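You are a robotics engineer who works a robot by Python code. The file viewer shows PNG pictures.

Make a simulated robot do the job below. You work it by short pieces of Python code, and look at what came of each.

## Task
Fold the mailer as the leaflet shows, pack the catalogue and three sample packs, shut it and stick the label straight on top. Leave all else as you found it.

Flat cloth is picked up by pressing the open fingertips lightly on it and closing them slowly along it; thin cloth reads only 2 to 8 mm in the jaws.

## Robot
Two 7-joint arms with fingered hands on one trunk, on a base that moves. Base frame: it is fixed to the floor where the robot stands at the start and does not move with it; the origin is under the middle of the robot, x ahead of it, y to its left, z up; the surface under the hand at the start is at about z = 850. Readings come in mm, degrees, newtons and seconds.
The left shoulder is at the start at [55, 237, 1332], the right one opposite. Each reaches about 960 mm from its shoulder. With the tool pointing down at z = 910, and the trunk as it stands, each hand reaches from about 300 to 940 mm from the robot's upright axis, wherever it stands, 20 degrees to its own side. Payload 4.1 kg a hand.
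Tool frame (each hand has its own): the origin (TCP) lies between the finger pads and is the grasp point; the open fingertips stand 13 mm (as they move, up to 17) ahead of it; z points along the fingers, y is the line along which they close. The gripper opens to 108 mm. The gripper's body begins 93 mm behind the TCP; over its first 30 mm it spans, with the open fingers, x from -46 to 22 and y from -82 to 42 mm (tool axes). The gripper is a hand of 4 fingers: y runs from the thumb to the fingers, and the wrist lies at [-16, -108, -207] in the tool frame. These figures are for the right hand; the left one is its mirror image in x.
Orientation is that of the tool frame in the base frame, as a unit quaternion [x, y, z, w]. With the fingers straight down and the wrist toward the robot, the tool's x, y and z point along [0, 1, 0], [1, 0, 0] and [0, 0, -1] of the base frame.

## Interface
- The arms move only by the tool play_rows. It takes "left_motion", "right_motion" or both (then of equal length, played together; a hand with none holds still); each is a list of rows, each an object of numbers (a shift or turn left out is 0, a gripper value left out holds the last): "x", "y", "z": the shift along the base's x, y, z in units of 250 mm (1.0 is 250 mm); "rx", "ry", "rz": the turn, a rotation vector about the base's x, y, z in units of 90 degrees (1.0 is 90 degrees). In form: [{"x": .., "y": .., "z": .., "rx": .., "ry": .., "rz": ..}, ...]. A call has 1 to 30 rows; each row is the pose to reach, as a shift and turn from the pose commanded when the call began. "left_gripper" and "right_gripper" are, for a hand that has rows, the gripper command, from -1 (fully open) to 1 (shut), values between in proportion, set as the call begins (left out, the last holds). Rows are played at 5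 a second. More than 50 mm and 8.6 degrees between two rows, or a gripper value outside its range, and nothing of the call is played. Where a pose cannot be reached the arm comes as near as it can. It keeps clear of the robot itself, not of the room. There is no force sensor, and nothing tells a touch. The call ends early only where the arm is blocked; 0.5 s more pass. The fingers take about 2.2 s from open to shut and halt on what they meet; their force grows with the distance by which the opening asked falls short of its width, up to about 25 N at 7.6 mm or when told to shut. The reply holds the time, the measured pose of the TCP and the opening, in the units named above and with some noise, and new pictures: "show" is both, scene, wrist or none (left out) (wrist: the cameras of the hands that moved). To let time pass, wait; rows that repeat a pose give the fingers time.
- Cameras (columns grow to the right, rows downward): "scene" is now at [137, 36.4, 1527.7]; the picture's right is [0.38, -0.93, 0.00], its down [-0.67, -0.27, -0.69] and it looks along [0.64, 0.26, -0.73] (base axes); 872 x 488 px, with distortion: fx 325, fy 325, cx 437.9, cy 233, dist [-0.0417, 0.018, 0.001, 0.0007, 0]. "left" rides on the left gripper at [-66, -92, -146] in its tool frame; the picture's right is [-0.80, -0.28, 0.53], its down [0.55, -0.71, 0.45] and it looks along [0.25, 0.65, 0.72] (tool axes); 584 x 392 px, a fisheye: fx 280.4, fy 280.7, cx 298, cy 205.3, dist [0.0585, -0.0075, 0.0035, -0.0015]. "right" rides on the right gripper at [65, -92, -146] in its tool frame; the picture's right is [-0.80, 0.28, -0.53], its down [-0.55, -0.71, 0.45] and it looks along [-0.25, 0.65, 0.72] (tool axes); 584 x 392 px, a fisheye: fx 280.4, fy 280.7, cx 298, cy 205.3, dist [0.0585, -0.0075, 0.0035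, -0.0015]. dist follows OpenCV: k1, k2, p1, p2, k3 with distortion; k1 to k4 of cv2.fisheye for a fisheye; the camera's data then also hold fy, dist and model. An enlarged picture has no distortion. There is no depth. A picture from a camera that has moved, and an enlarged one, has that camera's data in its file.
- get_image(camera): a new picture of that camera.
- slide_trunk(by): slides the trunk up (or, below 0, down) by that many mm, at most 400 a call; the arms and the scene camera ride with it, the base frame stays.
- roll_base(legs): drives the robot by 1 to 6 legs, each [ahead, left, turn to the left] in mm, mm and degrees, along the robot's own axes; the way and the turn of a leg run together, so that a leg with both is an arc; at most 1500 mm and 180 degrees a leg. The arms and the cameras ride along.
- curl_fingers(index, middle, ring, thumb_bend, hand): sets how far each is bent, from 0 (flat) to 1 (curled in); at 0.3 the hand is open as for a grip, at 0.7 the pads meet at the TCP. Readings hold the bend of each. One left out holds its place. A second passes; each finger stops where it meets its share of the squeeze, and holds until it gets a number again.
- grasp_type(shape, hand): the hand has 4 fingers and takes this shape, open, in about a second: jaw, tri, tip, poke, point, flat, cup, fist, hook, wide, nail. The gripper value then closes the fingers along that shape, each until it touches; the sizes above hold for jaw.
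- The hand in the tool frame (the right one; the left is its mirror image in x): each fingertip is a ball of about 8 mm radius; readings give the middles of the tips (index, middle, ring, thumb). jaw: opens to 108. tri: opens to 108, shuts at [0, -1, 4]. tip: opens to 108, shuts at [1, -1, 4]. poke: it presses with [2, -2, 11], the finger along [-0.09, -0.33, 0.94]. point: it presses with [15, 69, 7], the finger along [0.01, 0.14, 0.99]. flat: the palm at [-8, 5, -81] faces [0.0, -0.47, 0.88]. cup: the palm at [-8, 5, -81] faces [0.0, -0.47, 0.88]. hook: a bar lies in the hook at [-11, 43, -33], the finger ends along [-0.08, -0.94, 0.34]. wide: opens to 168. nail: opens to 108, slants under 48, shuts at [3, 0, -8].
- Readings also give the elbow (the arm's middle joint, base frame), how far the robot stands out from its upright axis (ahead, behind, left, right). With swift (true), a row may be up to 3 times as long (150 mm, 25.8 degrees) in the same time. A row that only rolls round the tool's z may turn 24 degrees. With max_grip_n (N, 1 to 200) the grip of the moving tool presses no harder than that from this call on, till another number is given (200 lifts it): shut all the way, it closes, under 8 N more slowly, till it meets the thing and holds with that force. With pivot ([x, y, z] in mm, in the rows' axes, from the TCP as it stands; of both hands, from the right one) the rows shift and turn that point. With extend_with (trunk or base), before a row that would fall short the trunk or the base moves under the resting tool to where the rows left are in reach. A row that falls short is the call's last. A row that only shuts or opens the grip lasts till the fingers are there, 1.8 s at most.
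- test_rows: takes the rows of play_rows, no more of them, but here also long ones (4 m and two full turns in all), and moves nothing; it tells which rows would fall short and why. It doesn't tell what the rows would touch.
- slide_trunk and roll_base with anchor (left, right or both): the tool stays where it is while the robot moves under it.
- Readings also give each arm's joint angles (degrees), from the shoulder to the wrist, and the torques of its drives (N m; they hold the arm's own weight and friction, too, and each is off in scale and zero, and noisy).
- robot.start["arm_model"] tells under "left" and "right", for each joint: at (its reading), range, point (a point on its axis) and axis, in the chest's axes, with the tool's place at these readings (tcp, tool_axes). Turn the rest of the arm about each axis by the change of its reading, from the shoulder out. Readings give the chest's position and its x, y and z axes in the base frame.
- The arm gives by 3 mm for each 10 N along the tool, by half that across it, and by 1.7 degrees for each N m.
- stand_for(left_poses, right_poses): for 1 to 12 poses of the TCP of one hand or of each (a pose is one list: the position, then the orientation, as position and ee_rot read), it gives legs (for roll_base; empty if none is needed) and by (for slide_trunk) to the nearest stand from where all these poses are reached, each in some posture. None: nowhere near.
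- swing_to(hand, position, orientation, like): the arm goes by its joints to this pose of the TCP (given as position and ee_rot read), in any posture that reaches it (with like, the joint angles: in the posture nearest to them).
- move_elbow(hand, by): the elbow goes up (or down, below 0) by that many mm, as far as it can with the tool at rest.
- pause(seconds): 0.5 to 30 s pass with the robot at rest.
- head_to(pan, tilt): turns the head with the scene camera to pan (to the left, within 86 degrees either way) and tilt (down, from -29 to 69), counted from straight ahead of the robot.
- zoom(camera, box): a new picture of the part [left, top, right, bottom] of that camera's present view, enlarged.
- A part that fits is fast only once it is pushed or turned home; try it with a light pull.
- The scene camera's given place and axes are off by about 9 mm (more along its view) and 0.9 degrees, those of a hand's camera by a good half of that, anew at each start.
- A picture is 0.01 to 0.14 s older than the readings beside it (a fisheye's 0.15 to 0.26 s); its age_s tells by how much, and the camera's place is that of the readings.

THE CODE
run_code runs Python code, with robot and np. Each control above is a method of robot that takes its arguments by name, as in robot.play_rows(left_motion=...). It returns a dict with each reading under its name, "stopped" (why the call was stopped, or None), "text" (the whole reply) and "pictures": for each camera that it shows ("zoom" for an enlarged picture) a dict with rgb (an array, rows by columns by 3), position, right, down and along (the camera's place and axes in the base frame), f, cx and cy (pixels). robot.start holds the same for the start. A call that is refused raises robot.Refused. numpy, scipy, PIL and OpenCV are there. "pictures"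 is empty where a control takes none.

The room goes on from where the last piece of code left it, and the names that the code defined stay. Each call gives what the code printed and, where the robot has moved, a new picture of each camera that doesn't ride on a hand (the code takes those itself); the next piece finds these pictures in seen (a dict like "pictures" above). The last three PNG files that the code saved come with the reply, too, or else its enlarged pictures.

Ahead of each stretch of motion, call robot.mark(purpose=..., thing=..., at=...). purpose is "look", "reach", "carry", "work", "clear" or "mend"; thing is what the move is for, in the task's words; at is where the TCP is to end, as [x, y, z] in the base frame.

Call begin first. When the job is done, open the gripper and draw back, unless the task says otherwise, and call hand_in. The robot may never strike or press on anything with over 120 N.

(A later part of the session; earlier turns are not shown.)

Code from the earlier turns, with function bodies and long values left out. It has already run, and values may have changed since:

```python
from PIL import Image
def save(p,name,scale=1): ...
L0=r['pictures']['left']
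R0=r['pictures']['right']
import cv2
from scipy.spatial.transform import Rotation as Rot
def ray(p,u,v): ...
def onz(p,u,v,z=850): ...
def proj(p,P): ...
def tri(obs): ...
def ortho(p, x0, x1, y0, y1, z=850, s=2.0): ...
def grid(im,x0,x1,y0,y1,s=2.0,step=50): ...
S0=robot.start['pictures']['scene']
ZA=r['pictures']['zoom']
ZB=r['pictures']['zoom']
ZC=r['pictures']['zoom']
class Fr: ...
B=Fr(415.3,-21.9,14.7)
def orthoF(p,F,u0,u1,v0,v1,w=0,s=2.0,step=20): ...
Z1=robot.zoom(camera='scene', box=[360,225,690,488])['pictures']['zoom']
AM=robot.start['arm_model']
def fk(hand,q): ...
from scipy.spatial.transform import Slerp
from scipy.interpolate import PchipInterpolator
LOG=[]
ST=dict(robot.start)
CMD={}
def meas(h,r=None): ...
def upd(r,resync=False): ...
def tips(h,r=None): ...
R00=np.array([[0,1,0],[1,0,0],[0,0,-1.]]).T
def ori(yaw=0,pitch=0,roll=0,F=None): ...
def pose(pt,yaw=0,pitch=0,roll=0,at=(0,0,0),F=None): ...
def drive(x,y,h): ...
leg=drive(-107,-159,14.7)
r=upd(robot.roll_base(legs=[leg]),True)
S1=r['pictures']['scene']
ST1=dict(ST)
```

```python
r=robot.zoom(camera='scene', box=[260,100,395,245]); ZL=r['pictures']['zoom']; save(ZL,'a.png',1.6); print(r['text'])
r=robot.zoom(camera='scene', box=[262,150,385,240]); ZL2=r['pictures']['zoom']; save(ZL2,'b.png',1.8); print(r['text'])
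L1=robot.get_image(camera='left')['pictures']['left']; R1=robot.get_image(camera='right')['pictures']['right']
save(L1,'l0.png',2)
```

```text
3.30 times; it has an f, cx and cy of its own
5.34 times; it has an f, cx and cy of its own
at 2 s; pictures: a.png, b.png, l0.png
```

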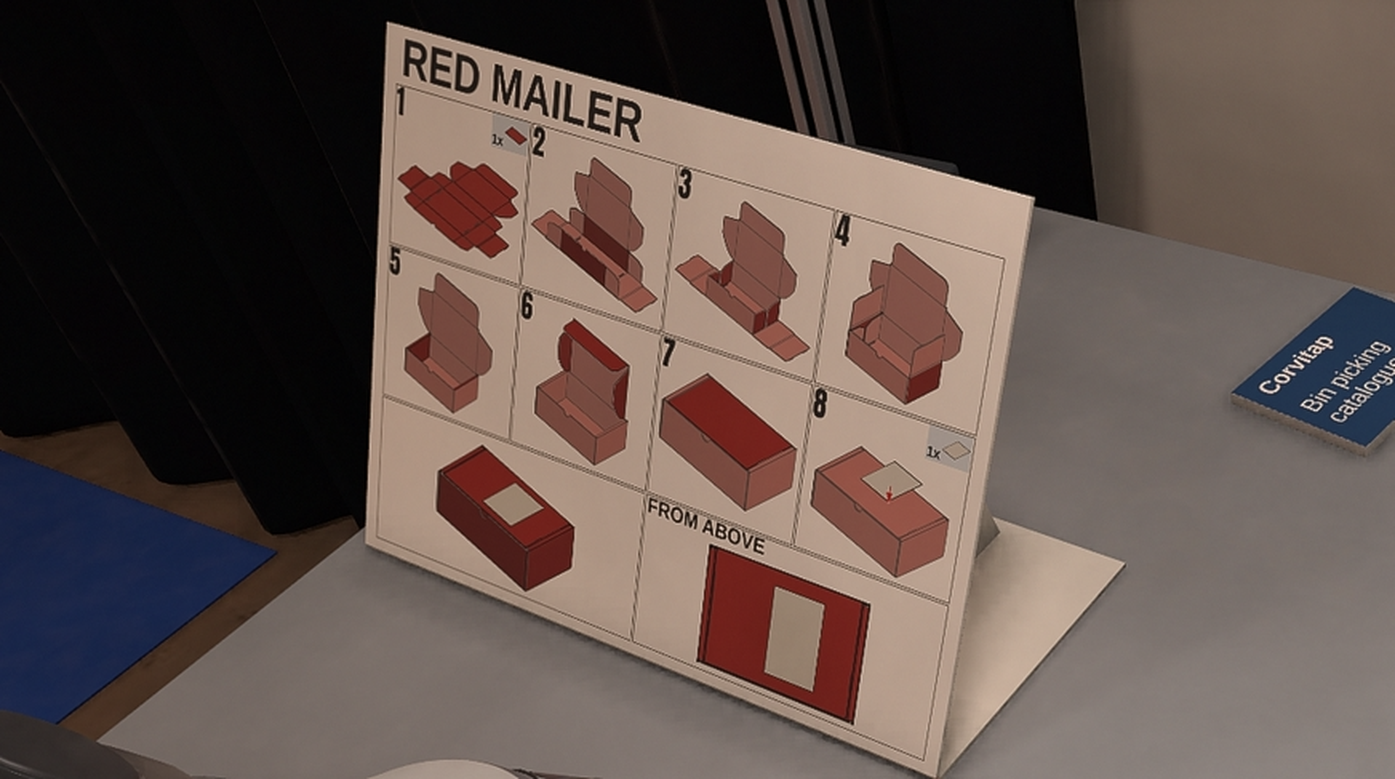

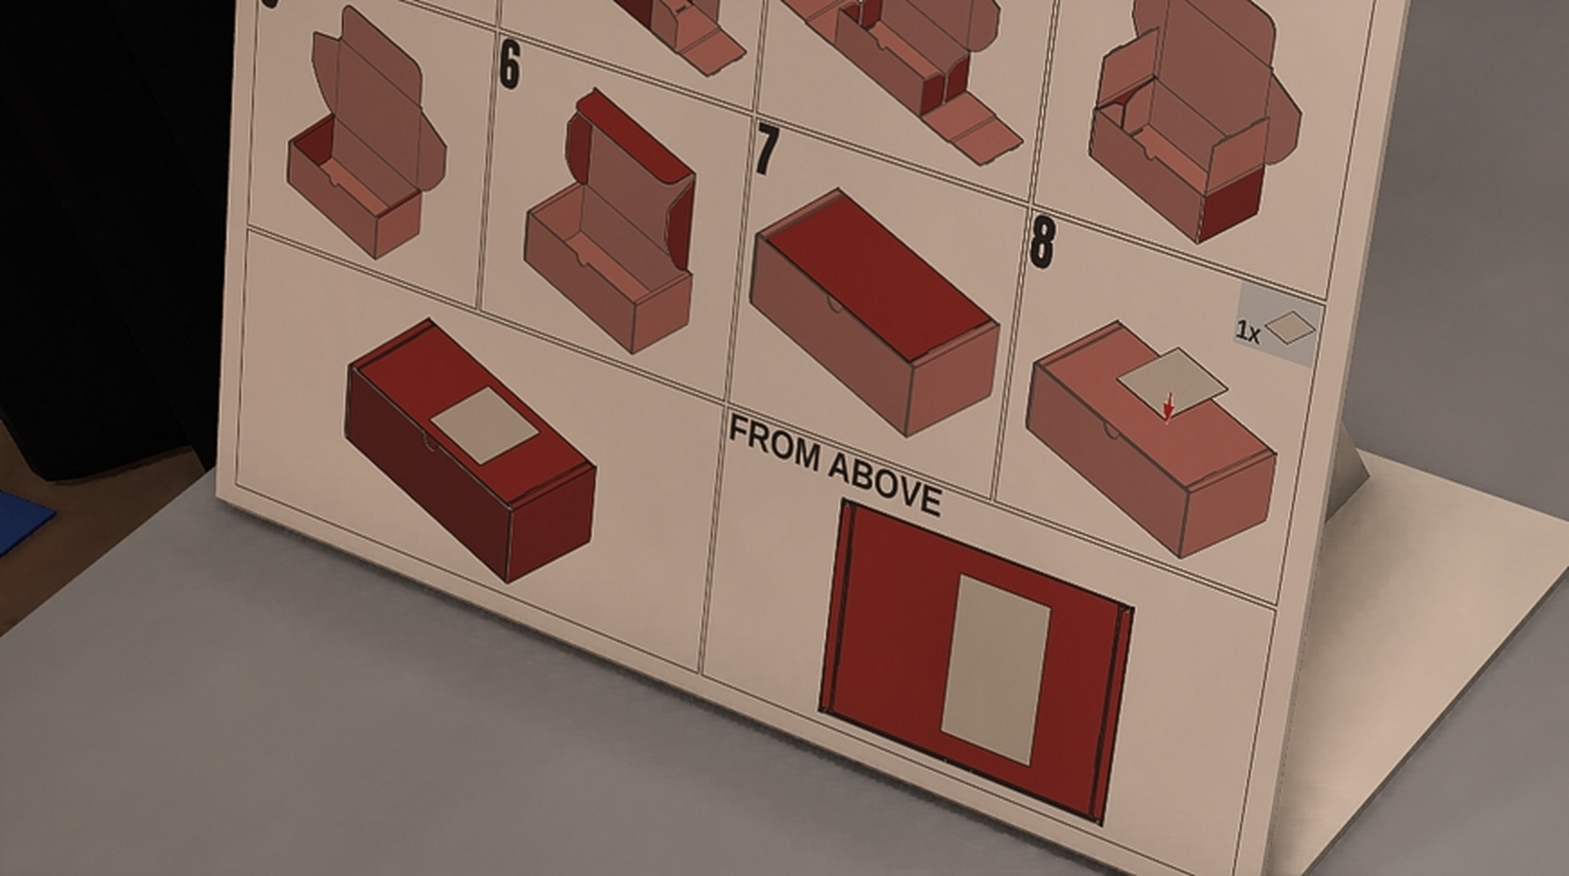

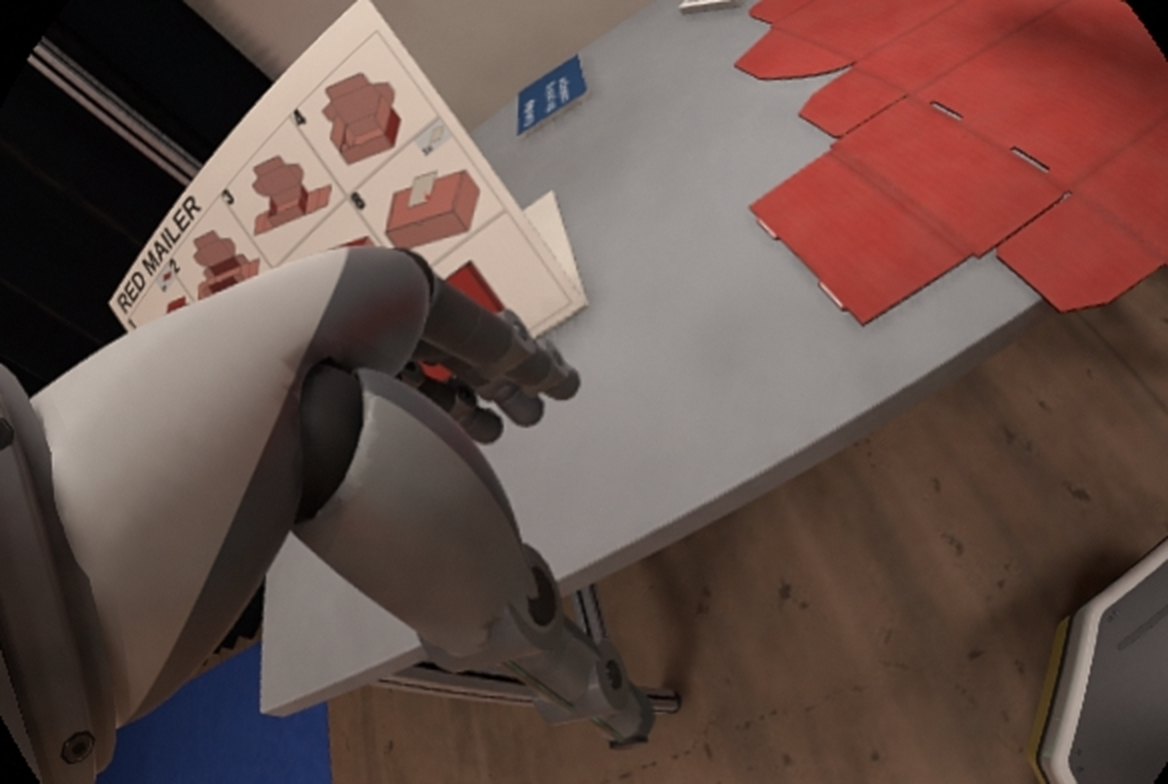

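```python
H=cv2.getPerspectiveTransform(np.float32([[843,499],[1135,606],[1102,826],[819,711]]),np.float32([[78,121],[78,-121],[-78,-121],[-78,121]]))
print(cv2.perspectiveTransform(np.float32([[[961,574],[1052,608],[1030,767],[941,731]]]),H))
def zoom(cam,box):
    p=dict(robot.zoom(camera=cam,box=[int(b) for b in box])['pictures']['zoom']); p['cam']=cam; return p
def snap(cam):
    p=dict(robot.get_image(camera=cam)['pictures'][cam]); p['cam']=cam; return p
def drawtips(p,hs=('left','right'),r=None,sc=1):
    im=cv2.resize(p['rgb'],None,fx=sc,fy=sc,interpolation=cv2.INTER_CUBIC)
    for h in hs:
        for T in tips(h,r):
            d=T-p['position']; n=np.linalg.norm(d); d/=n
            if d@p['along']<0.1: continue
            a=np.cross(d,[0.3,0.2,1]);a/=np.linalg.norm(a);b=np.cross(d,a)
            C=np.array([T+8*(a*np.cos(t)+b*np.sin(t)) for t in np.linspace(0,2*np.pi,24)])
            uv=(proj(p,C)+0.5)*sc-0.5
            cv2.polylines(im,[np.int32(np.clip(uv,-5000,5000)*16)],True,(0,255,0),1,cv2.LINE_AA,4)
    return im
ZLf=zoom('left',[200,140,400,390]); ZRf=zoom('right',[240,140,400,390])
ZSl=zoom('scene',[250,235,340,325]); ZSr=zoom('scene',[480,210,570,290])
Image.fromarray(np.hstack([drawtips(ZLf,['left'],sc=1.4),drawtips(ZRf,['right'],sc=1.4)])).save('a.png')
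Image.fromarray(np.vstack([drawtips(ZSl,['left'],sc=1.4),drawtips(ZSr,['right'],sc=1.4)])).save('b.png')
for p in (ZLf,ZRf,ZSl,ZSr): print({k:v for k,v in p.items() if k!='rgb'},p['rgb'].shape)
print({k:v for k,v in L1.items() if k!='rgb'})
```

```text
[[[ 56.51974   16.949097]
  [ 56.42319  -58.20125 ]
  [-57.37985  -58.405037]
  [-57.172726  16.812883]]]
{'position': array([  68.9,  260.1, 1126.8]), 'right': array([-0.072 , -0.8437, -0.532 ]), 'down': array([-0.822 ,  0.3523, -0.4475]), 'along': array([ 0.565 ,  0.4051, -0.7188]), 'f': 567.6, 'cx': 286.5, 'cy': 139.0, 'age_s': 0.158, 'cam': 'left'} (584, 584, 3)
{'position': array([ 326.8,   52.2, 1215.4]), 'right': array([ 0.4776, -0.6981,  0.5334]), 'down': array([-0.5437, -0.7117, -0.4447]), 'along': array([ 0.6901, -0.0775, -0.7195]), 'f': 567.6, 'cx': 236.6, 'cy': 139.0, 'age_s': 0.218, 'cam': 'right'} (584, 584, 3)
{'position': array([  20.3,  -91.7, 1527.7]), 'right': array([ 5.995e-01, -8.004e-01,  3.000e-04]), 'down': array([-0.5815, -0.4358, -0.687 ]), 'along': array([ 0.55  ,  0.4117, -0.7266]), 'f': 1734.3, 'cx': 1207.2, 'cy': -10.2, 'age_s': 0.038, 'cam': 'scene'} (487, 872, 3)
{'position': array([  20.3,  -91.7, 1527.7]), 'right': array([ 5.995e-01, -8.004e-01,  3.000e-04]), 'down': array([-0.5815, -0.4358, -0.687 ]), 'along': array([ 0.55  ,  0.4117, -0.7266]), 'f': 1965.9, 'cx': -93.6, 'cy': 140.5, 'age_s': 0.038, 'cam': 'scene'} (487, 872, 3)
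{'position': array([  68.9,  260.1, 1126.8]), 'right': array([-0.072 , -0.8437, -0.532 ]), 'down': array([-0.822 ,  0.3523, -0.4475]), 'along': array([ 0.565 ,  0.4051, -0.7188]), 'f': 280.4, 'cx': 298.0, 'cy': 205.3, 'fy': 280.7, 'dist': array([ 0.0585, -0.0075,  0.0035, -0.0015]), 'model': 'fisheye', 'age_s': 0.158}
at 2 s; pictures: a.png, b.png
```

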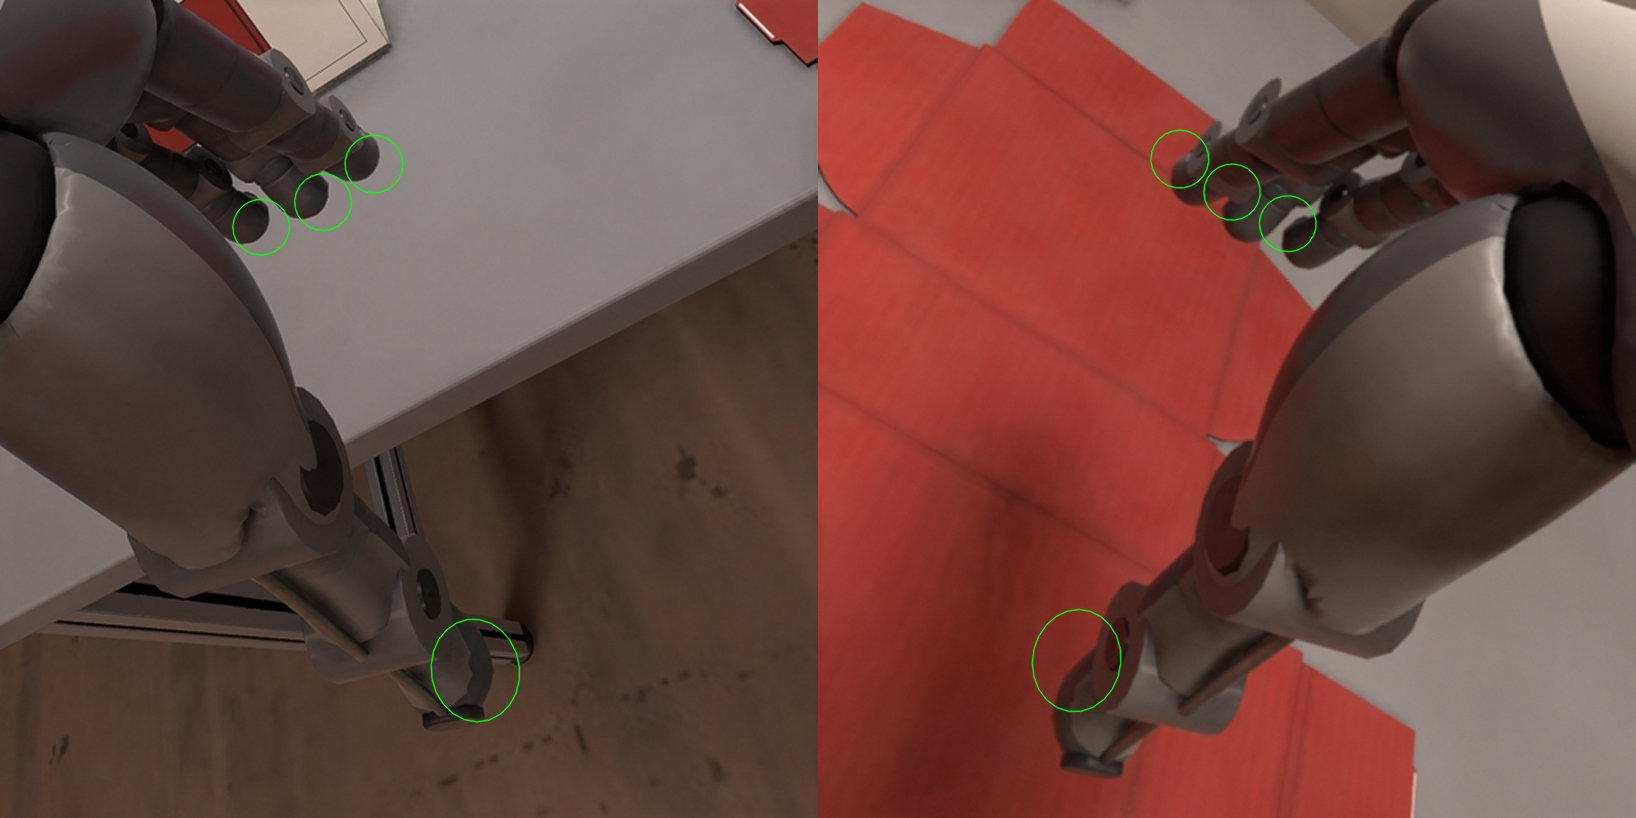

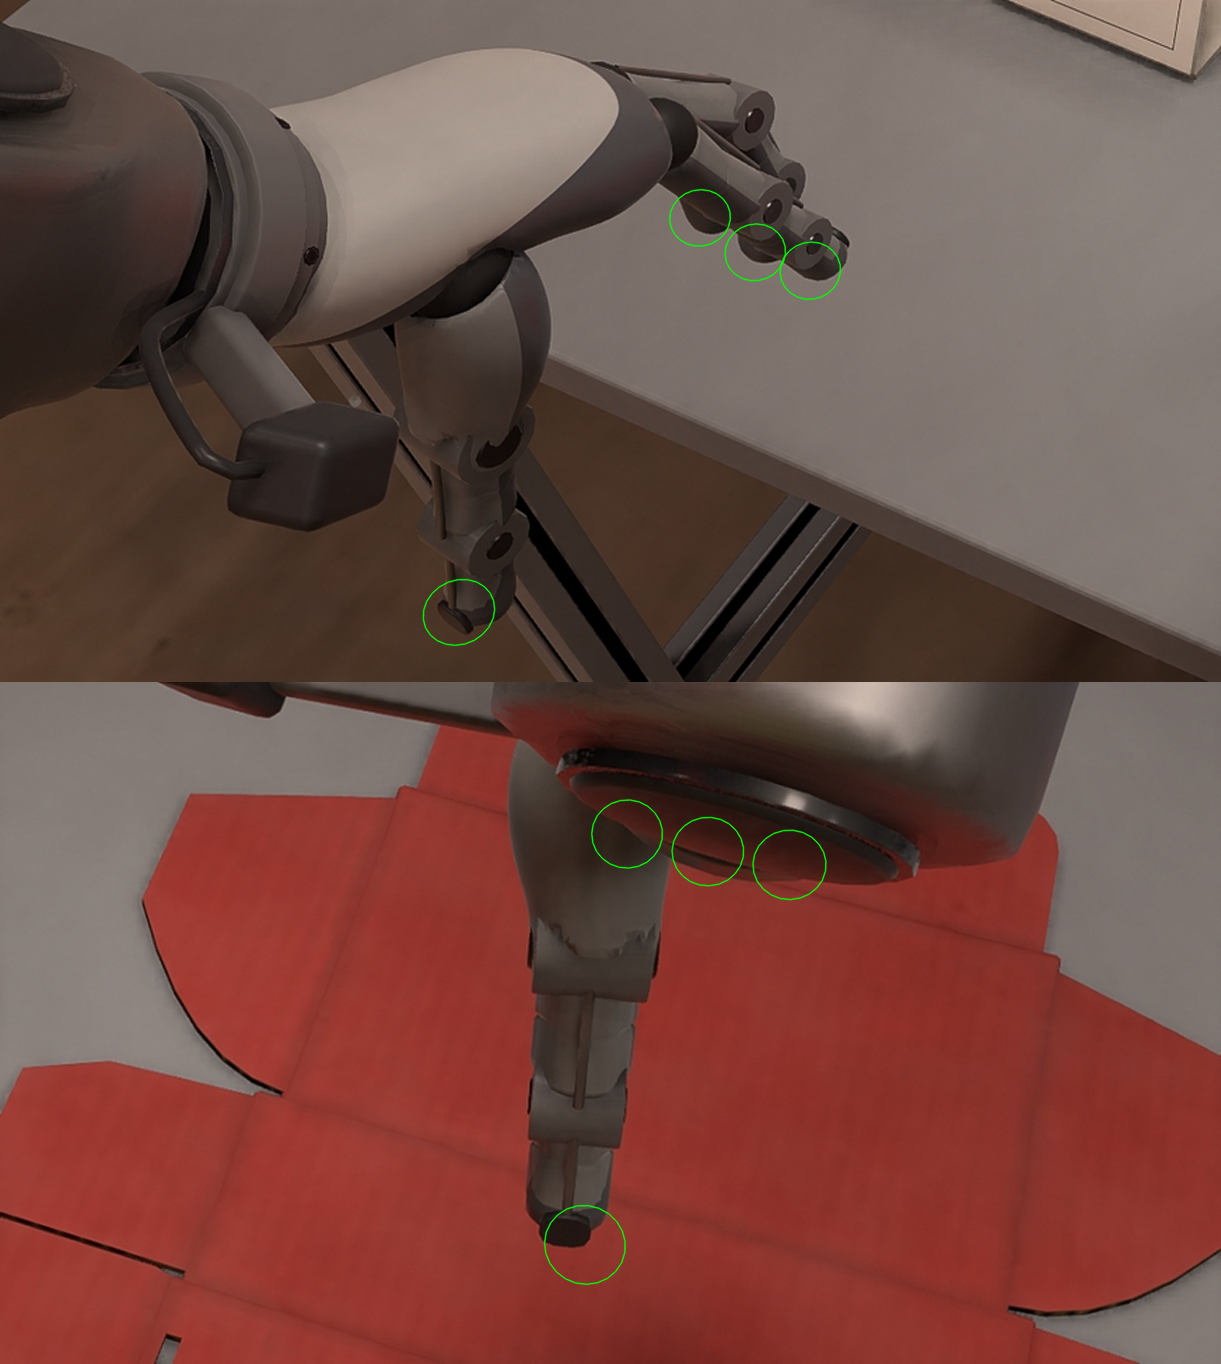

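```python
from scipy.optimize import least_squares
from scipy.ndimage import map_coordinates, gaussian_filter
for p,c in((S0,'scene'),(Z1,'scene'),(S1,'scene'),(L0,'left'),(L1,'left'),(R0,'right'),(R1,'right')): p['cam']=c
Z2=zoom('scene',[385,215,660,425]); ZL1=zoom('left',[360,0,584,170]); ZR1=zoom('right',[60,100,330,392])
CAL={c:np.zeros(6) for c in('scene','left','right')}
def cal(p,C=None):
    C=(C or CAL)[p['cam']]; M=np.array([p['right'],p['down'],p['along']],float).T
    U,_,Vt=np.linalg.svd(M); M=U@Vt
    M2=M@Rot.from_rotvec(np.radians(C[3:])).as_matrix()
    q=dict(p); q['position']=np.array(p['position'])+M@C[:3]; q['right'],q['down'],q['along']=M2.T; return q
# straight edges: (name of params) -> segments in half blank
D0=dict(fw=153.5,ear=189.5,wing=279.5,wa=73,wb=70.5,sw=77.5,flap=178,tv=105,tu=375,c1=297,c2=274,e1=151,e2=148.5)
def segs(D):
    s=[((-D['fw'],15),(-D['fw'],112)),((-88,D['ear']),(-132,D['ear'])),((88,D['ear']),(132,D['ear'])),
       ((-D['e1'],122),(-D['e2'],160)),((D['e1'],130),(D['e2'],160)),
       ((-18,D['wing']),(18,D['wing'])),((-67,D['wing']),(-58,D['wing'])),((67,D['wing']),(58,D['wing'])),
       ((-D['wa'],207),(-D['wb'],275)),((D['wa'],207),(D['wb'],275)),
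       ((228,D['flap']),(270,D['flap'])),((D['c1']-1.7,115),(D['c2']+1.7,173)),((310,D['tv']),(352,D['tv'])),((D['tu'],0),(D['tu'],82))]
    out=[]
    for a,b in s:
        for sg in(1,-1): out.append((np.array([a[0],a[1]*sg,0.]),np.array([b[0],b[1]*sg,0.])))
    return out
def samples(D):
    P=[];T=[]
    for (a,b),(a0,b0) in zip(segs(D),segs(D0)):
        n=max(2,int(np.linalg.norm(b0-a0)/6))
        for t in np.linspace(0,1,n): P.append(a+t*(b-a)); T.append((b-a)/np.linalg.norm(b-a))
    return np.array(P),np.array(T)
def redmap(p):
    im=p['rgb'].astype(float); return gaussian_filter(im[...,0]-im[...,1],0.6)
def findedges(p,F,D,rng):
    q=cal(p); P,T=samples(D); N=np.cross(T,[0,0,1.]); rm=redmap(p); out=[]
    ts=np.linspace(-rng,rng,81)
    for i in range(len(P)):
        X=F.P(P[i]+ts[:,None]*N[i])
        if ((X-q['position'])@q['along']).min()<50: continue
        uv=proj(q,X)
        if uv.min()<3 or uv[:,0].max()>rm.shape[1]-4 or uv[:,1].max()>rm.shape[0]-4: continue
        v=map_coordinates(rm,[uv[:,1],uv[:,0]],order=1)
        if v[0]<v[-1]: v=v[::-1];uv=uv[::-1]
        hi,lo=np.median(v[:8]),np.median(v[-8:])
        if hi<55 or lo>30: continue
        k=np.argmax(v<(hi+lo)/2)
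        if k<3 or k>77: continue
        a=(v[k-1]-(hi+lo)/2)/(v[k-1]-v[k]); out.append((i,uv[k-1]+a*(uv[k]-uv[k-1])))
    return out
TO=[(ZLf,'left',[(0,353,156),(1,301,193),(2,243,217),(3,452,668)]),(ZRf,'right',[(0,380,180),(1,432,216),(2,493,243),(3,277,712)]),(ZSl,'left',[(0,819,253),(3,482,594)]),(ZSr,'right',[(3,568,518)])]
TOBS=[(p,tips(h,ST1)[i],np.array([u,v])/1.4) for p,h,l in TO for i,u,v in l]
views=[Z1,Z2,L0,L1,R0,R1,ZL1,ZR1]
keys=list(D0)
def unpack(x):
    C={'scene':x[0:6],'left':x[6:12],'right':x[12:18]}
    F=Fr(x[18],x[19],x[20],x[21]); D=dict(zip(keys,x[22:22+len(keys)])); J=x[22+len(keys):].reshape(-1,6); return C,F,D,J
def jit(q,j):
    q=dict(q); R=Rot.from_rotvec(np.radians(j[3:])).as_matrix(); q['position']=q['position']+j[:3]
    for k in('right','down','along'): q[k]=R@q[k]
    return q
x=np.r_[np.zeros(18),415.3,-20,14.7,850,[D0[k] for k in keys],np.zeros(6*len(views))]
def res(x,E):
    C,F,D,J=unpack(x); P,T=samples(D); r=[]
    for p,e,j in zip(views,E,J):
        if not e: continue
        q=jit(cal(p,C),j); idx=[i for i,_ in e]; uv=np.array([w for _,w in e])
        a=proj(q,F.P(P[idx])); b=proj(q,F.P(P[idx]+T[idx])); t=(b-a)/np.linalg.norm(b-a,axis=1)[:,None]
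        r+=list(((uv-a)[:,0]*t[:,1]-(uv-a)[:,1]*t[:,0])/0.8)
    for p,X,uv in TOBS:
        q=cal(p,C); dist=np.linalg.norm(X-q['position']); r+=list((proj(q,X)[0]-uv)*dist/p['f']/0.8)
    r+=list(x[:18]/np.array([6,6,9,.6,.6,.6]+[4,4,5,.4,.4,.4]*2)); r+=list((x[22:22+len(keys)]-np.array([D0[k] for k in keys]))/5)
    r+=list((J/np.array([.5,.5,.5,.08,.08,.08])).ravel())
    return np.array(r)
x=least_squares(res,x,args=([[] for _ in views],)).x
for rng in(14,9,5,4):
    CAL,F,D,J=unpack(x); E=[findedges(p,F,D,rng) for p in views]
    s=least_squares(res,x,args=(E,),loss='soft_l1'); x=s.x
    print(rng,[len(e) for e in E],np.median(np.abs(s.fun)),np.round(x[18:22],2))
CAL,F,D,J=unpack(x); print({k:np.round(v,2) for k,v in CAL.items()},{k:round(v,1) for k,v in D.items()},np.round(J,2))
print(np.sqrt(np.diag(np.linalg.inv(s.jac.T@s.jac)))[:22].round(2))
```

```text
14 [0, 0, 0, 0, 0, 0, 0, 0] 0.0 [-13881.54 -35141.09 -14817.07  10631.17]
9 [0, 0, 0, 0, 0, 0, 0, 0] 0.0 [-13881.54 -35141.09 -14817.07  10631.17]
5 [0, 0, 0, 0, 0, 0, 0, 0] 0.0 [-13881.54 -35141.09 -14817.07  10631.17]
4 [0, 0, 0, 0, 0, 0, 0, 0] 0.0 [-13881.54 -35141.09 -14817.07  10631.17]
{'scene': array([ 0.46,  0.94, -9.57, -0.49,  0.11,  0.77]), 'left': array([ 4.11,  1.92,  3.53, -0.1 ,  0.22,  0.06]), 'right': array([-3.46, -5.39,  5.93,  0.14, -0.34, -0.1 ])} {'fw': np.float64(153.5), 'ear': np.float64(189.5), 'wing': np.float64(279.5), 'wa': np.float64(73.0), 'wb': np.float64(70.5), 'sw': np.float64(77.5), 'flap': np.float64(178.0), 'tv': np.float64(105.0), 'tu': np.float64(375.0), 'c1': np.float64(297.0), 'c2': np.float64(274.0), 'e1': np.float64(151.0), 'e2': np.float64(148.5)} [[0. 0. 0. 0. 0. 0.]
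 [0. 0. 0. 0. 0. 0.]
 [0. 0. 0. 0. 0. 0.]
 [0. 0. 0. 0. 0. 0.]
 [0. 0. 0. 0. 0. 0.]
 [0. 0. 0. 0. 0. 0.]
 [0. 0. 0. 0. 0. 0.]
 [0. 0. 0. 0. 0. 0.]]
Traceback (most recent call last):
  File "code10", line 78, in <module>
    print(np.sqrt(np.diag(np.linalg.inv(s.jac.T@s.jac)))[:22].round(2))
                          ~~~~~~~~~~~~~^^^^^^^^^^^^^^^
numpy.linalg.LinAlgError: Singular matrix
at 2 s; pictures: 026_zoom.png, 027_zoom.png, 028_zoom.png
```

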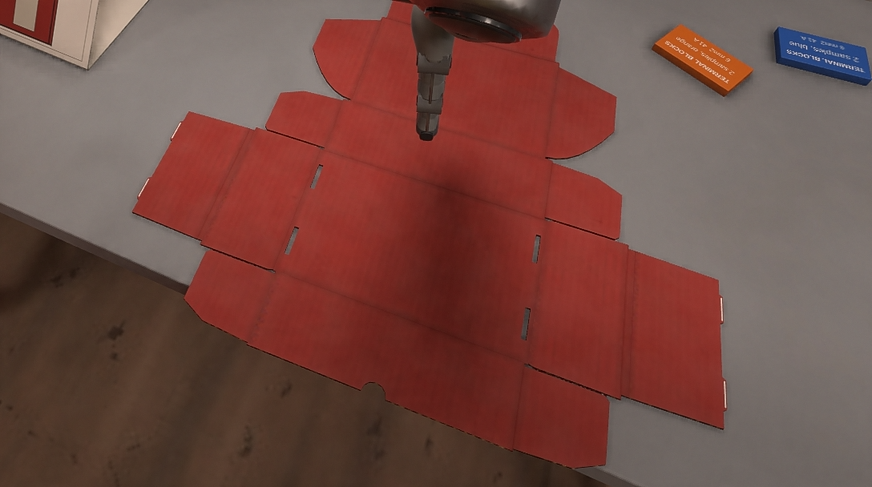

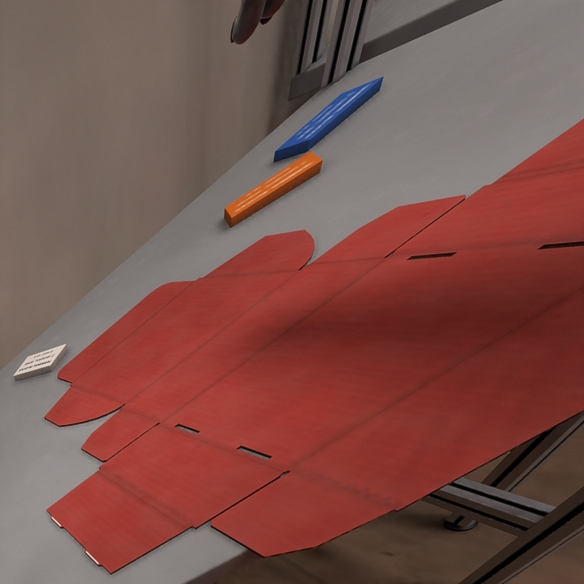

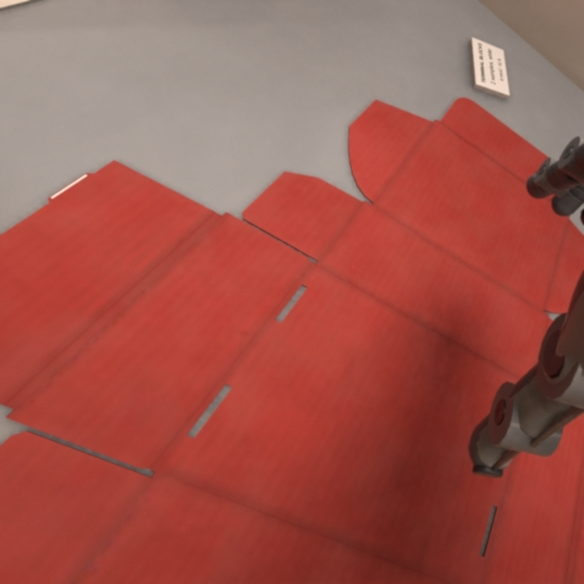

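```python
x[18:22]=[415.3,-20,14.7,850]
for rng in(16,10,6,4,4):
    CAL,F,D,J=unpack(x); E=[findedges(p,F,D,rng) for p in views]
    s=least_squares(res,x,args=(E,),loss='soft_l1',x_scale='jac'); x=s.x
    print(rng,[len(e) for e in E],np.median(np.abs(s.fun)),np.round(x[18:22],2))
CAL,F,D,J=unpack(x); print({k:np.round(v,2) for k,v in CAL.items()},{k:round(float(v),1) for k,v in D.items()},np.round(J,2))
print(np.sqrt(np.diag(np.linalg.inv(s.jac.T@s.jac)))[:22].round(2))
B=F
Image.fromarray(orthoF(cal(Z2),B,-180,320,-320,320,w=0)).save('o2.png')
```

```text
16 [140, 142, 46, 60, 87, 97, 88, 59] 0.17152955773760983 [402.1  -20.26  14.42 853.04]
10 [214, 190, 71, 78, 92, 107, 140, 74] 0.09586964373953542 [401.31 -20.78  14.3  853.11]
6 [214, 190, 72, 80, 92, 108, 163, 75] 0.0816436692898589 [401.31 -20.8   14.29 853.08]
4 [213, 190, 71, 74, 73, 76, 130, 76] 0.07832790469674203 [401.22 -20.81  14.28 853.03]
4 [213, 190, 71, 76, 71, 77, 127, 76] 0.07762815069085399 [401.19 -20.81  14.28 853.02]
{'scene': array([ 4.42,  5.19, -8.32, -0.14, -0.23,  0.89]), 'left': array([ 3.64,  2.84,  2.86,  0.21,  0.32, -0.25]), 'right': array([-4.02, -4.58,  5.65,  0.39, -0.2 , -0.03])} {'fw': 152.9, 'ear': 189.3, 'wing': 278.8, 'wa': 73.4, 'wb': 70.7, 'sw': 77.5, 'flap': 177.0, 'tv': 104.8, 'tu': 373.7, 'c1': 296.2, 'c2': 272.0, 'e1': 150.7, 'e2': 148.1} [[-0.15  0.06  0.    0.03  0.   -0.01]
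 [ 0.16  0.   -0.06  0.01 -0.   -0.02]
 [ 0.24  1.55 -0.07  0.09 -0.04 -0.04]
 [-0.16 -0.29  0.03 -0.04  0.01  0.01]
 [ 0.19 -0.16 -0.5  -0.02 -0.01 -0.04]
 [-0.12  0.03  0.22  0.01  0.01 -0.  ]
 [ 0.05 -0.4   0.13 -0.04 -0.01  0.03]
 [-0.19  0.16  0.14  0.02 -0.    0.04]]
[1.2  1.2  0.96 0.1  0.1  0.09 0.65 0.57 0.98 0.09 0.11 0.1  0.69 0.69
 0.85 0.14 0.13 0.1  0.78 0.62 0.1  1.15]
at 2 s; pictures: o2.png
```

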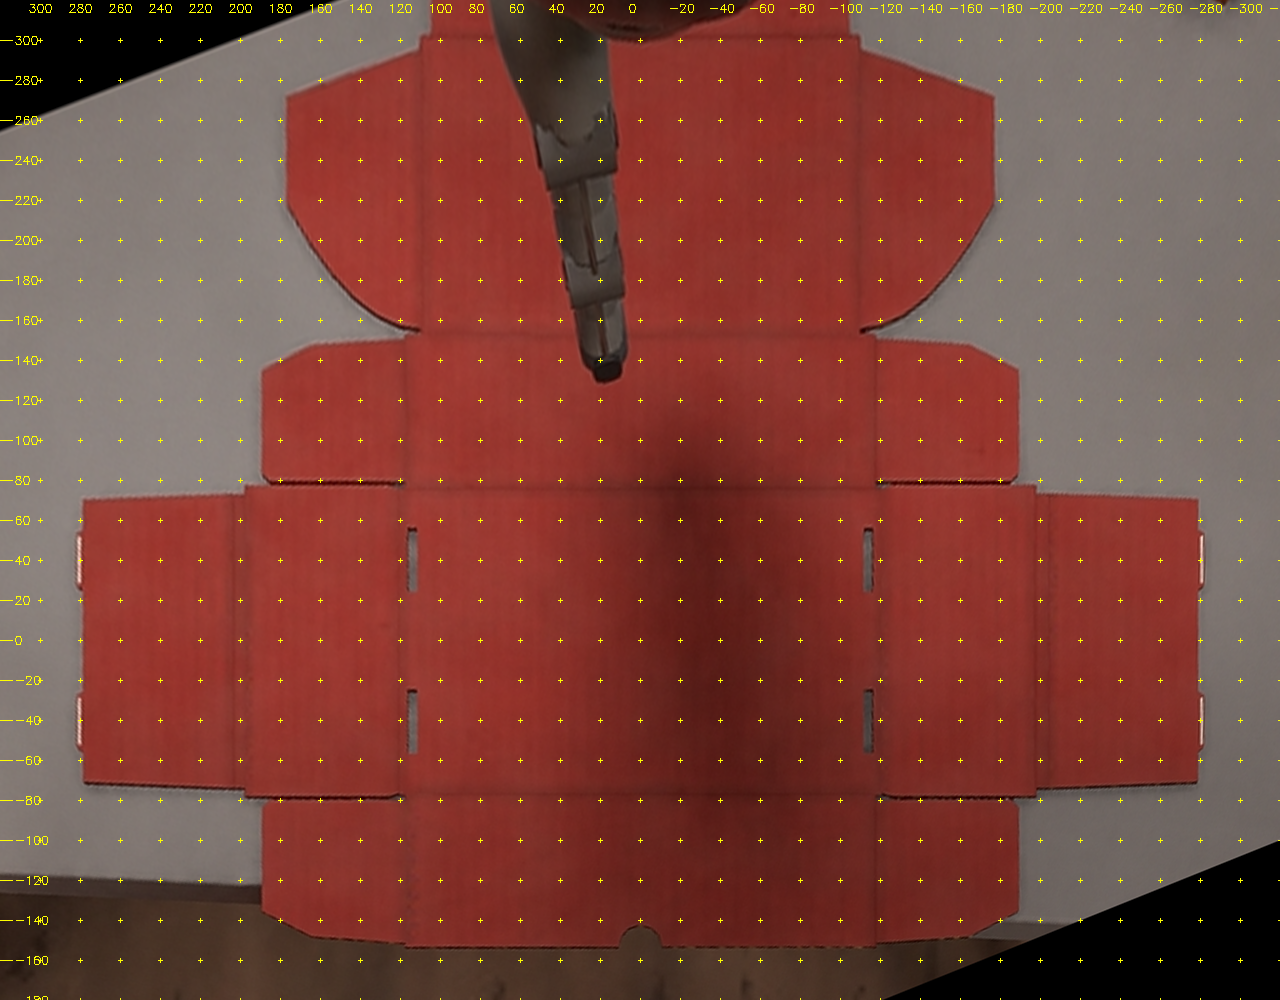

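```python
from scipy.interpolate import CubicHermiteSpline
def ang(Ra,Rb): return np.degrees(Rot.from_matrix(Rb@Ra.T).magnitude())
def path(start,wps,ns):
    P=np.array([start[0]]+[w[0] for w in wps]); Rs=Rot.from_matrix([start[1]]+[w[1] for w in wps]); t=np.r_[0,np.cumsum(ns)]
    def herm(Y):
        d=PchipInterpolator(t,Y).derivative()(t); s=np.diff(Y,axis=0)/np.diff(t).reshape([-1]+[1]*(Y.ndim-1))
        d[0]=0.5*s[0]; d[-1]=0.35*s[-1]; return CubicHermiteSpline(t,Y,d)
    A=np.r_[0,np.cumsum([ang(Rs[i].as_matrix(),Rs[i+1].as_matrix())+1e-4 for i in range(len(wps))])]
    k=np.arange(1,t[-1]+1); p=herm(P)(k); a=np.clip(herm(A)(k),0,A[-1]); R=Slerp(A,Rs)(a).as_matrix()
    return list(zip(p,R))
def steps(start,ps):
    q=[start]+list(ps); return max(np.linalg.norm(a[0]-b[0]) for a,b in zip(q,q[1:])),max(ang(a[1],b[1]) for a,b in zip(q,q[1:]))
def torows(start,ps):
    out=[]
    for p,R in ps:
        d=(p-start[0])/250; rv=Rot.from_matrix(R@start[1].T).as_rotvec()/(np.pi/2)
        out.append(dict(zip(('x','y','z','rx','ry','rz'),[round(float(a),5) for a in np.r_[d,rv]])))
    return out
def pad(ps,n): return list(ps)+[ps[-1]]*(n-len(ps))
def test(L=None,R=None):
    kw={}; n=max(len(L or []),len(R or []))
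    idx=list(range(n)) if n<=30 else sorted(set(np.linspace(0,n-1,30).round().astype(int)))
    for h,ps in(('left',L),('right',R)):
        if ps: ps=pad(ps,n); print(h,len(ps),np.round(steps(CMD[h],ps),1)); kw[h+'_motion']=torows(CMD[h],[ps[i] for i in idx])
    print(robot.test_rows(**kw)['text'])
def report():
    for h in('left','right'):
        p,R=meas(h); print(h,'tcpB',B.inv(p).round(1),'errB',((p-CMD[h][0])@B.R).round(1),'ang',round(ang(R,CMD[h][1]),1),'w',ST[h+'_gripper_width'],'q',ST[h+'_joint angles'],'elbB',B.inv(ST[h+'_elbow']).round(0))
        print('   tipsB',B.inv(tips(h)).round(1).tolist(),'bend',ST[h+'_bend'])
def play(L=None,R=None,lg=None,rg=None,quiet=False,**extra):
    n=max(len(L or []),len(R or [])); PS={h:pad(ps,n) for h,ps in(('left',L),('right',R)) if ps}
    for h in PS:
        s=steps(CMD[h],PS[h]); assert s[0]<49.9 and s[1]<8.55,(h,s)
    for a in range(0,n,30):
        kw=dict(extra)
        for h in PS: kw[h+'_motion']=torows(CMD[h],PS[h][a:a+30])
        if a==0:
            if lg is not None: kw['left_gripper']=lg
            if rg is not None: kw['right_gripper']=rg
        r=upd(robot.play_rows(**kw)); LOG.append((kw,{k:v for k,v in r.items() if k!='pictures'}))
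        for h in PS: CMD[h]=PS[h][a:a+30][-1]
        if r['stopped']:
            print('STOPPED',r['stopped'],r['text']); report()
            for h in PS: CMD[h]=meas(h)
            raise RuntimeError('stopped')
    if not quiet: print('t',ST['t']); report()
    return r
def P(h,wps,ns,start=None): return path(start or CMD[h],wps,ns)
def chest():
    return np.array(ST['chest position']),np.array(ST['chest axes']).T
def ik(h,p,R,q0,it=60):
    c,A=chest(); p=A.T@(p-c); R=A.T@R; q=np.array(q0,float); rg=np.array(AM[h]['range'])
    for _ in range(it):
        pp,RR,pts,axs=fk(h,q); e=np.r_[(p-pp)/300,Rot.from_matrix(R@RR.T).as_rotvec()]
        if np.linalg.norm(e)<1e-4: break
        Jm=np.vstack([np.cross(axs,pp-pts).T/300,axs.T])
        m=np.minimum(q-rg[:,0],rg[:,1]-q); W=np.diag(np.clip(m/25,0.02,1))
        dq=W@Jm.T@np.linalg.solve(Jm@W@Jm.T+1e-4*np.eye(6),e); dq=np.degrees(dq); dq*=min(1,15/np.abs(dq).max())
        q=np.clip(q+dq,rg[:,0],rg[:,1])
    return q,np.linalg.norm(e),c+pts@A.T
def iktrace(h,ps,every=4,q=None):
    q=q if q is not None else ST[h+'_joint angles']
    for i,(p,R) in enumerate(ps):
        q,e,pts=ik(h,p,R,q)
        if i%every==every-1 or i==len(ps)-1: print(i,q.round(0),round(e,3),'elb',B.inv(pts[3]).round(0),'wr',B.inv(pts[5]).round(0))
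    return q
THL=(7,-61,2.5); THR=(-7,-61,2.5)
def fw(th,r,v,pitch,yaw=0,off=9):
    t=np.radians(th); return pose((-76.5-r*np.cos(t)-off*np.sin(t),v,-1+r*np.sin(t)-off*np.cos(t)),yaw,pitch,at=THL)
La=P('left',[pose((-195,150,30),-15,35,at=THL),pose((-172,75,-20),-15,45,at=THL)],[8,6])
Ra=P('right',[pose((5,-60,60),80),pose((5,-62,24),85)],[12,3])
test(La,Ra); qL=iktrace('left',La); qR=iktrace('right',Ra)
Lb=P('left',[pose((-145,70,-22),-15,45,at=THL),fw(10,67,70,45,-15),fw(30,66,70,45,-12),fw(50,64,70,42,-9),fw(70,62,70,35,-6),fw(90,60,70,27,-3),fw(105,60,70,22),fw(120,60,70,18)],[3,3,3,2,2,2,2,2],La[-1])
test(La+Lb); iktrace('left',Lb,q=qL)
```

```text
left 15 [45.6  5.9]
right 15 [18.1  8.5]
every row is in reach
left fingertips at the last pose, as now bent (base frame): [[302.0, -8.0, 921.0], [302.0, 11.0, 921.0], [300.0, 29.0, 924.0], [214.0, 9.0, 836.0]]
right fingertips at the last pose, as now bent (base frame): [[402.0, -23.0, 873.0], [421.0, -19.0, 873.0], [439.0, -16.0, 877.0], [438.0, -141.0, 875.0]]
3 [-18.  69. -44. 143. -29. -51.  82.] 0.0 elb [-522.  576.  325.] wr [-320.  316.  265.]
7 [-17.  42. -53. 128. -61. -42.  80.] 0.0 elb [-549.  463.  184.] wr [-346.  200.  174.]
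11 [-16.  32. -53. 114. -83. -37.  96.] 0.0 elb [-549.  406.  145.] wr [-346.  145.  112.]
13 [-15.  30. -54. 110. -88. -38. 101.] 0.0 elb [-540.  396.  138.] wr [-345.  131.   95.]
3 [  74.   41.  -74.  110. -132.   69. -114.] 0.0 elb [ -78. -390.  440.] wr [-64. -62. 383.]
7 [  71.   49.  -85.  103. -113.   37. -160.] 0.0 elb [-104. -443.  439.] wr [ -31. -140.  324.]
11 [ 106.   25. -146.   92. -111.  -20. -144.] 0.0 elb [ -56. -247.  585.] wr [   2. -169.  267.]
14 [ 101.   22. -146.   87. -117.  -23. -143.] 0.0 elb [ -50. -239.  551.] wr [  12. -171.  231.]
left 33 [45.6  5.9]
every row is in reach
left fingertips at the last pose, as now bent (base frame): [[447.0, 46.0, 947.0], [442.0, 65.0, 947.0], [437.0, 82.0, 951.0], [330.0, 33.0, 911.0]]
3 [-12.  28. -53. 108. -85. -37.  98.] 0.0 elb [-522.  385.  129.] wr [-318.  126.   97.]
7 [-13.  27. -52. 114. -77. -39.  88.] 0.0 elb [-528.  376.  126.] wr [-315.  121.  131.]
11 [ -9.  21. -52. 120. -58. -50.  66.] 0.0 elb [-502.  339.  109.] wr [-281.  102.  183.]
15 [  1.  13. -49. 121. -37. -71.  51.] 0.0 elb [-427.  294.   96.] wr [-206.   82.  231.]
18 [  6.  11. -45. 118. -29. -76.  48.] 0.0 elb [-392.  279.   98.] wr [-164.   79.  240.]
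at 2 s; pictures: scene
```

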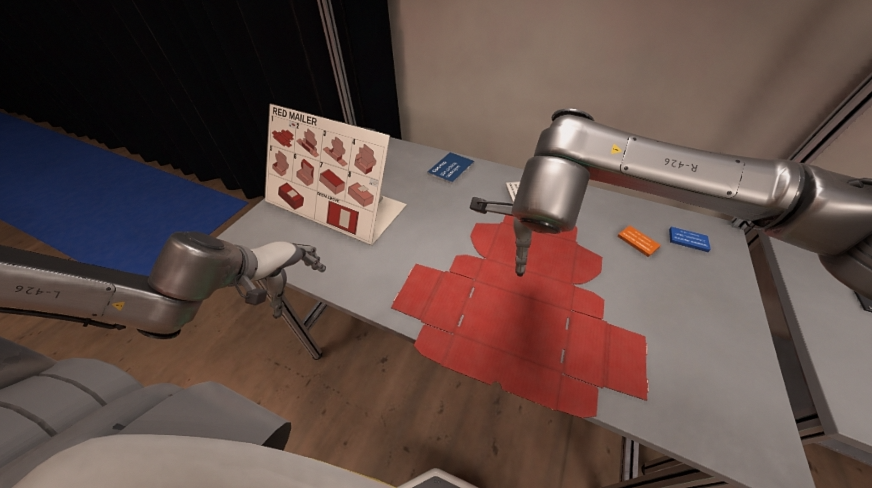

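```python
rng_=np.random.default_rng(0)
def sols(h,pz,n=60,top=8):
    rg=np.array(AM[h]['range']); out=[]
    for _ in range(n):
        q0=rg[:,0]+rng_.uniform(.15,.85,7)*(rg[:,1]-rg[:,0]); q0[0]=rng_.uniform(-10,60); q0[1]=rng_.uniform(10,70); q0[2]=rng_.uniform(-70,70)
        q,e,pts=ik(h,pz[0],pz[1],q0)
        if e<1e-3:
            m=np.minimum(q-rg[:,0],rg[:,1]-q).min(); out.append((m,q,pts))
    out.sort(key=lambda a:-a[0]); res_=[]
    for m,q,pts in out:
        if all(np.abs(q-o[1]).max()>45 for o in res_): res_.append((m,q,pts))
    for m,q,pts in res_[:top]: print('  m',round(m),q.round(0),'elb',B.inv(pts[3]).round(0),'wr',B.inv(pts[5]).round(0))
    return res_
fT=np.array([0,.88,.47]);fT/=np.linalg.norm(fT); nT=np.array([0,-fT[2],fT[1]])
def flatpose(pt,f,n,at=(-10,114,-21),F=None):
    F=F or B; f=np.array(f,float);f/=np.linalg.norm(f); n=np.array(n,float); n-=f*(n@f); n/=np.linalg.norm(n)
    R=F.R@np.array([np.cross(f,n),f,n]).T@np.array([[1,0,0],fT,nT]); return (F.P(pt)-R@np.array(at,float),R)
c28,s28=np.cos(np.radians(28)),np.sin(np.radians(28))
PZ={'hold0':pose((-10,-60,10),0),'hold45':pose((5,-60,10),45),'hold85':pose((5,-60,10),85),'palmup':flatpose((165,-95,10),(0,c28,-s28),(0,0,1)),
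'shake':flatpose((86,-95,88),(-.2,1,-.15),(-1,0,0)),'wing':pose((0,-270,10),90,45,at=THR),'wing80':pose((0,-130,40),90,70,at=THR),'wing0':pose((0,-118,25),90,0)}
for k,v in PZ.items(): print(k); sols('right',v,top=5)
```

```text
hold0
  m 29 [ 11.  10. -46. 110. -14. -86.  49.] elb [-354. -288.  103.] wr [-118.  -76.  217.]
  m 24 [  77.   33. -123.  118.   17.  -72.  134.] elb [ -67. -347.  416.] wr [-118.  -76.  217.]
  m 14 [  73.   33.  -99.  108. -150.   73.  -70.] elb [ -71. -351.  403.] wr [-118.  -76.  217.]
  m 0 [ -4. -23.  -2. 116. 161.  74. 171.] elb [-443. -102.  119.] wr [-118.  -76.  217.]
hold45
  m 32 [ 11.   9. -30. 112.  18. -79.  -6.] elb [-349. -288.  104.] wr [ -60. -148.  217.]
  m 31 [ 58.  46. -99. 113.  15. -42.  70.] elb [-137. -452.  348.] wr [ -60. -148.  217.]
  m 19 [  47.   44.  -67.  101. -136.   47. -153.] elb [-167. -454.  297.] wr [ -60. -148.  217.]
  m 9 [  10.    4.   -7.  103. -155.   80.  149.] elb [-352. -266.  102.] wr [ -60. -148.  217.]
hold85
  m 45 [ 64.  44. -97.  86. -68.  25. 127.] elb [-112. -432.  379.] wr [  12. -169.  217.]
  m 43 [  32.   32.  -41.   85. -107.   65.  129.] elb [-217. -410.  207.] wr [  12. -169.  217.]
  m 38 [ 25.  24. -37. 106.  56. -77. -34.] elb [-260. -371.  160.] wr [  12. -169.  217.]
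  m 36 [  72.   45. -108.  108.   63.  -16.    5.] elb [ -97. -424.  420.] wr [  12. -169.  217.]
  m 24 [  78.   42. -123.   94.  -16.    7.   87.] elb [ -81. -399.  444.] wr [  12. -169.  217.]
palmup
  m 28 [ 48.  26. -30.  30. 134. -87.  73.] elb [-131. -357.  271.] wr [ 159. -373.   91.]
  m 19 [  53.   26. -105.   21.   26.   88. -134.] elb [-134. -346.  262.] wr [ 159. -373.   91.]
  m 10 [  59.   13.   84.   13.   19. -105.   63.] elb [-100. -305.  301.] wr [ 159. -373.   91.]
  m 7 [  55.    9.  123.   19.  157.  108. -133.] elb [-130. -290.  251.] wr [ 159. -373.   91.]
  m 3 [ 58.  18.  19.   5.  84. -99.  64.] elb [ -93. -314.  318.] wr [ 159. -373.   91.]
shake
wing
  m 52 [ 44.  61. -94.  79.  11.  63.  36.] elb [-229. -544.  348.] wr [   9. -452.  125.]
  m 44 [ 21.  50. -46.  69. -30.  71.  63.] elb [-299. -517.  239.] wr [   9. -452.  125.]
  m 38 [ 15.  42. -15.  86. 126. -77. -87.] elb [-321. -495.  205.] wr [   9. -452.  125.]
  m 19 [ 15.  25.   2.  63. -75.  96.  79.] elb [-319. -404.  145.] wr [   9. -452.  125.]
  m 0 [  59.   60. -100.   73. -164.  -66. -135.] elb [-173. -518.  399.] wr [   9. -452.  125.]
wing80
  m 45 [ 29.  44. -68.  74.   4.  70.  42.] elb [-255. -479.  229.] wr [   9. -343.   67.]
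  m 33 [ 14.  23.  -7.  82. 131. -82. -89.] elb [-322. -392.  139.] wr [   9. -343.   67.]
  m 28 [ 15.  19. -15.  63. -48.  87.  72.] elb [-318. -361.  129.] wr [   9. -343.   67.]
  m 1 [ 20.  -6.  35.  60. -93. 114.  81.] elb [-294. -219.  122.] wr [   9. -343.   67.]
  m 0 [  45.   48.  -76.   70. -164.  -74. -133.] elb [-188. -482.  302.] wr [   9. -343.   67.]
wing0
  m 55 [ 60.  52. -92.  88. -64.  33. 114.] elb [-143. -477.  381.] wr [  16. -226.  232.]
  m 42 [  28.   34.  -33.   87. -104.   73.  119.] elb [-242. -434.  204.] wr [  16. -226.  232.]
  m 35 [ 25.  32. -35. 109.  66. -78. -40.] elb [-261. -423.  184.] wr [  16. -226.  232.]
  m 33 [ 64.  54. -94. 111.  84. -28. -25.] elb [-137. -480.  407.] wr [  16. -226.  232.]
  m 23 [  79.   49. -124.   96.  -14.   13.   77.] elb [-101. -441.  463.] wr [  16. -226.  232.]
at 2 s; pictures: none, as the robot has not moved
```

```python
def axpose(pt,y,z,at=(0,0,0),F=None):
    F=F or B; z=np.array(z,float);z/=np.linalg.norm(z); y=np.array(y,float); y-=z*(y@z); y/=np.linalg.norm(y)
    R=F.R@np.array([np.cross(y,z),y,z]).T; return (F.P(pt)-R@np.array(at,float),R)
MR=(-10,62,4); ML=(10,62,4)
def fork(pt,a,sg=1,dn=0,fwd=0,at=None):
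    a=np.radians(a); return axpose(pt,(np.sin(a),0,-np.cos(a)),(np.tan(np.radians(fwd)),sg,-np.tan(np.radians(dn))),at if at is not None else (MR if sg>0 else ML))
PZ={'fork0':fork((150,-100,15),0),'fork0f':fork((150,-100,15),0,fwd=20),'fork45':fork((135,-100,50),45),'fork75':fork((34,-100,77),75),'ears':fork((0,-150,40),90,dn=25,at=(0,0,0))}
for k,v in PZ.items(): print(k); sols('right',v,top=5)
```

```text
fork0
  m 54 [ 44.  38. -46.  73. 107. -61. 108.] elb [-165. -431.  278.] wr [ 144. -311.  185.]
  m 53 [  58.   43.  -94.   56.  -17.   49. -113.] elb [-127. -433.  343.] wr [ 144. -311.  185.]
  m 47 [ 43.  34. -49.  49. -63.  66. -97.] elb [-165. -409.  259.] wr [ 144. -311.  185.]
  m 28 [  36.   17.   -0.   48. -110.   87.  -96.] elb [-187. -333.  199.] wr [ 144. -311.  185.]
  m 21 [ 34.  12.   0.  72.  66. -94. 106.] elb [-200. -304.  182.] wr [ 144. -311.  185.]
fork0f
  m 70 [ 45.  48. -73.  72. -44.  30. -84.] elb [-182. -477.  303.] wr [  72. -296.  185.]
  m 54 [ 28.  31. -27.  68. -90.  56. -71.] elb [-237. -418.  197.] wr [  72. -296.  185.]
  m 44 [  61.   51. -103.   83.   10.   16. -124.] elb [-142. -475.  378.] wr [  72. -296.  185.]
  m 37 [ 25.  29. -25.  92.  72. -61. 135.] elb [-254. -406.  179.] wr [  72. -296.  185.]
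  m 25 [ 65.  51. -93.  89. 139. -14. 112.] elb [-126. -465.  407.] wr [  72. -296.  185.]
fork45
  m 49 [  17.   29.  -19.   78.  -88.   49. -123.] elb [-304. -418.  159.] wr [  10. -311.  166.]
  m 43 [ 14.  21. -13. 101.  69. -59.  82.] elb [-325. -376.  132.] wr [  10. -311.  166.]
  m 42 [ 46.  56. -81. 102.  66.   2. 123.] elb [-204. -519.  336.] wr [  10. -311.  166.]
  m 29 [  31.   49.  -60.   83.  -41.   21. -143.] elb [-249. -501.  257.] wr [  10. -311.  166.]
  m 25 [  67.   54. -103.   83. -139.  -21.  -15.] elb [-132. -477.  418.] wr [  10. -311.  166.]
fork75
  m 37 [  5.  46. -50. 107.   2.   7. 133.] elb [-394. -509.  195.] wr [-132. -311.  115.]
  m 28 [ 15.  55. -49. 116. 132.  -1.  16.] elb [-341. -546.  252.] wr [-132. -311.  115.]
  m 28 [  7.  49. -49. 116.  52.  -0.  86.] elb [-386. -521.  208.] wr [-132. -311.  115.]
  m 27 [ -8.   5.   1. 117.  72. -60.  41.] elb [-474. -282.   91.] wr [-132. -311.  115.]
  m 27 [  28.   59.  -67.   99. -137.  -19.  -67.] elb [-282. -549.  295.] wr [-132. -311.  115.]
ears
  m 43 [ 10.  51. -53. 101.  -4.   4. 117.] elb [-370. -529.  221.] wr [-108. -344.  113.]
  m 34 [  8.  51. -48. 110.  44.  -6.  69.] elb [-376. -529.  219.] wr [-108. -344.  113.]
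  m 32 [ -4.   9.   1. 112.  64. -60.  19.] elb [-450. -313.   94.] wr [-108. -344.  113.]
  m 32 [ 29.  62. -66. 111. 132.   8.  -2.] elb [-287. -560.  310.] wr [-108. -344.  113.]
  m 17 [  31.   61.  -67.   96. -147.  -10.  -81.] elb [-274. -555.  313.] wr [-108. -344.  113.]
at 2 s; pictures: none, as the robot has not moved
```

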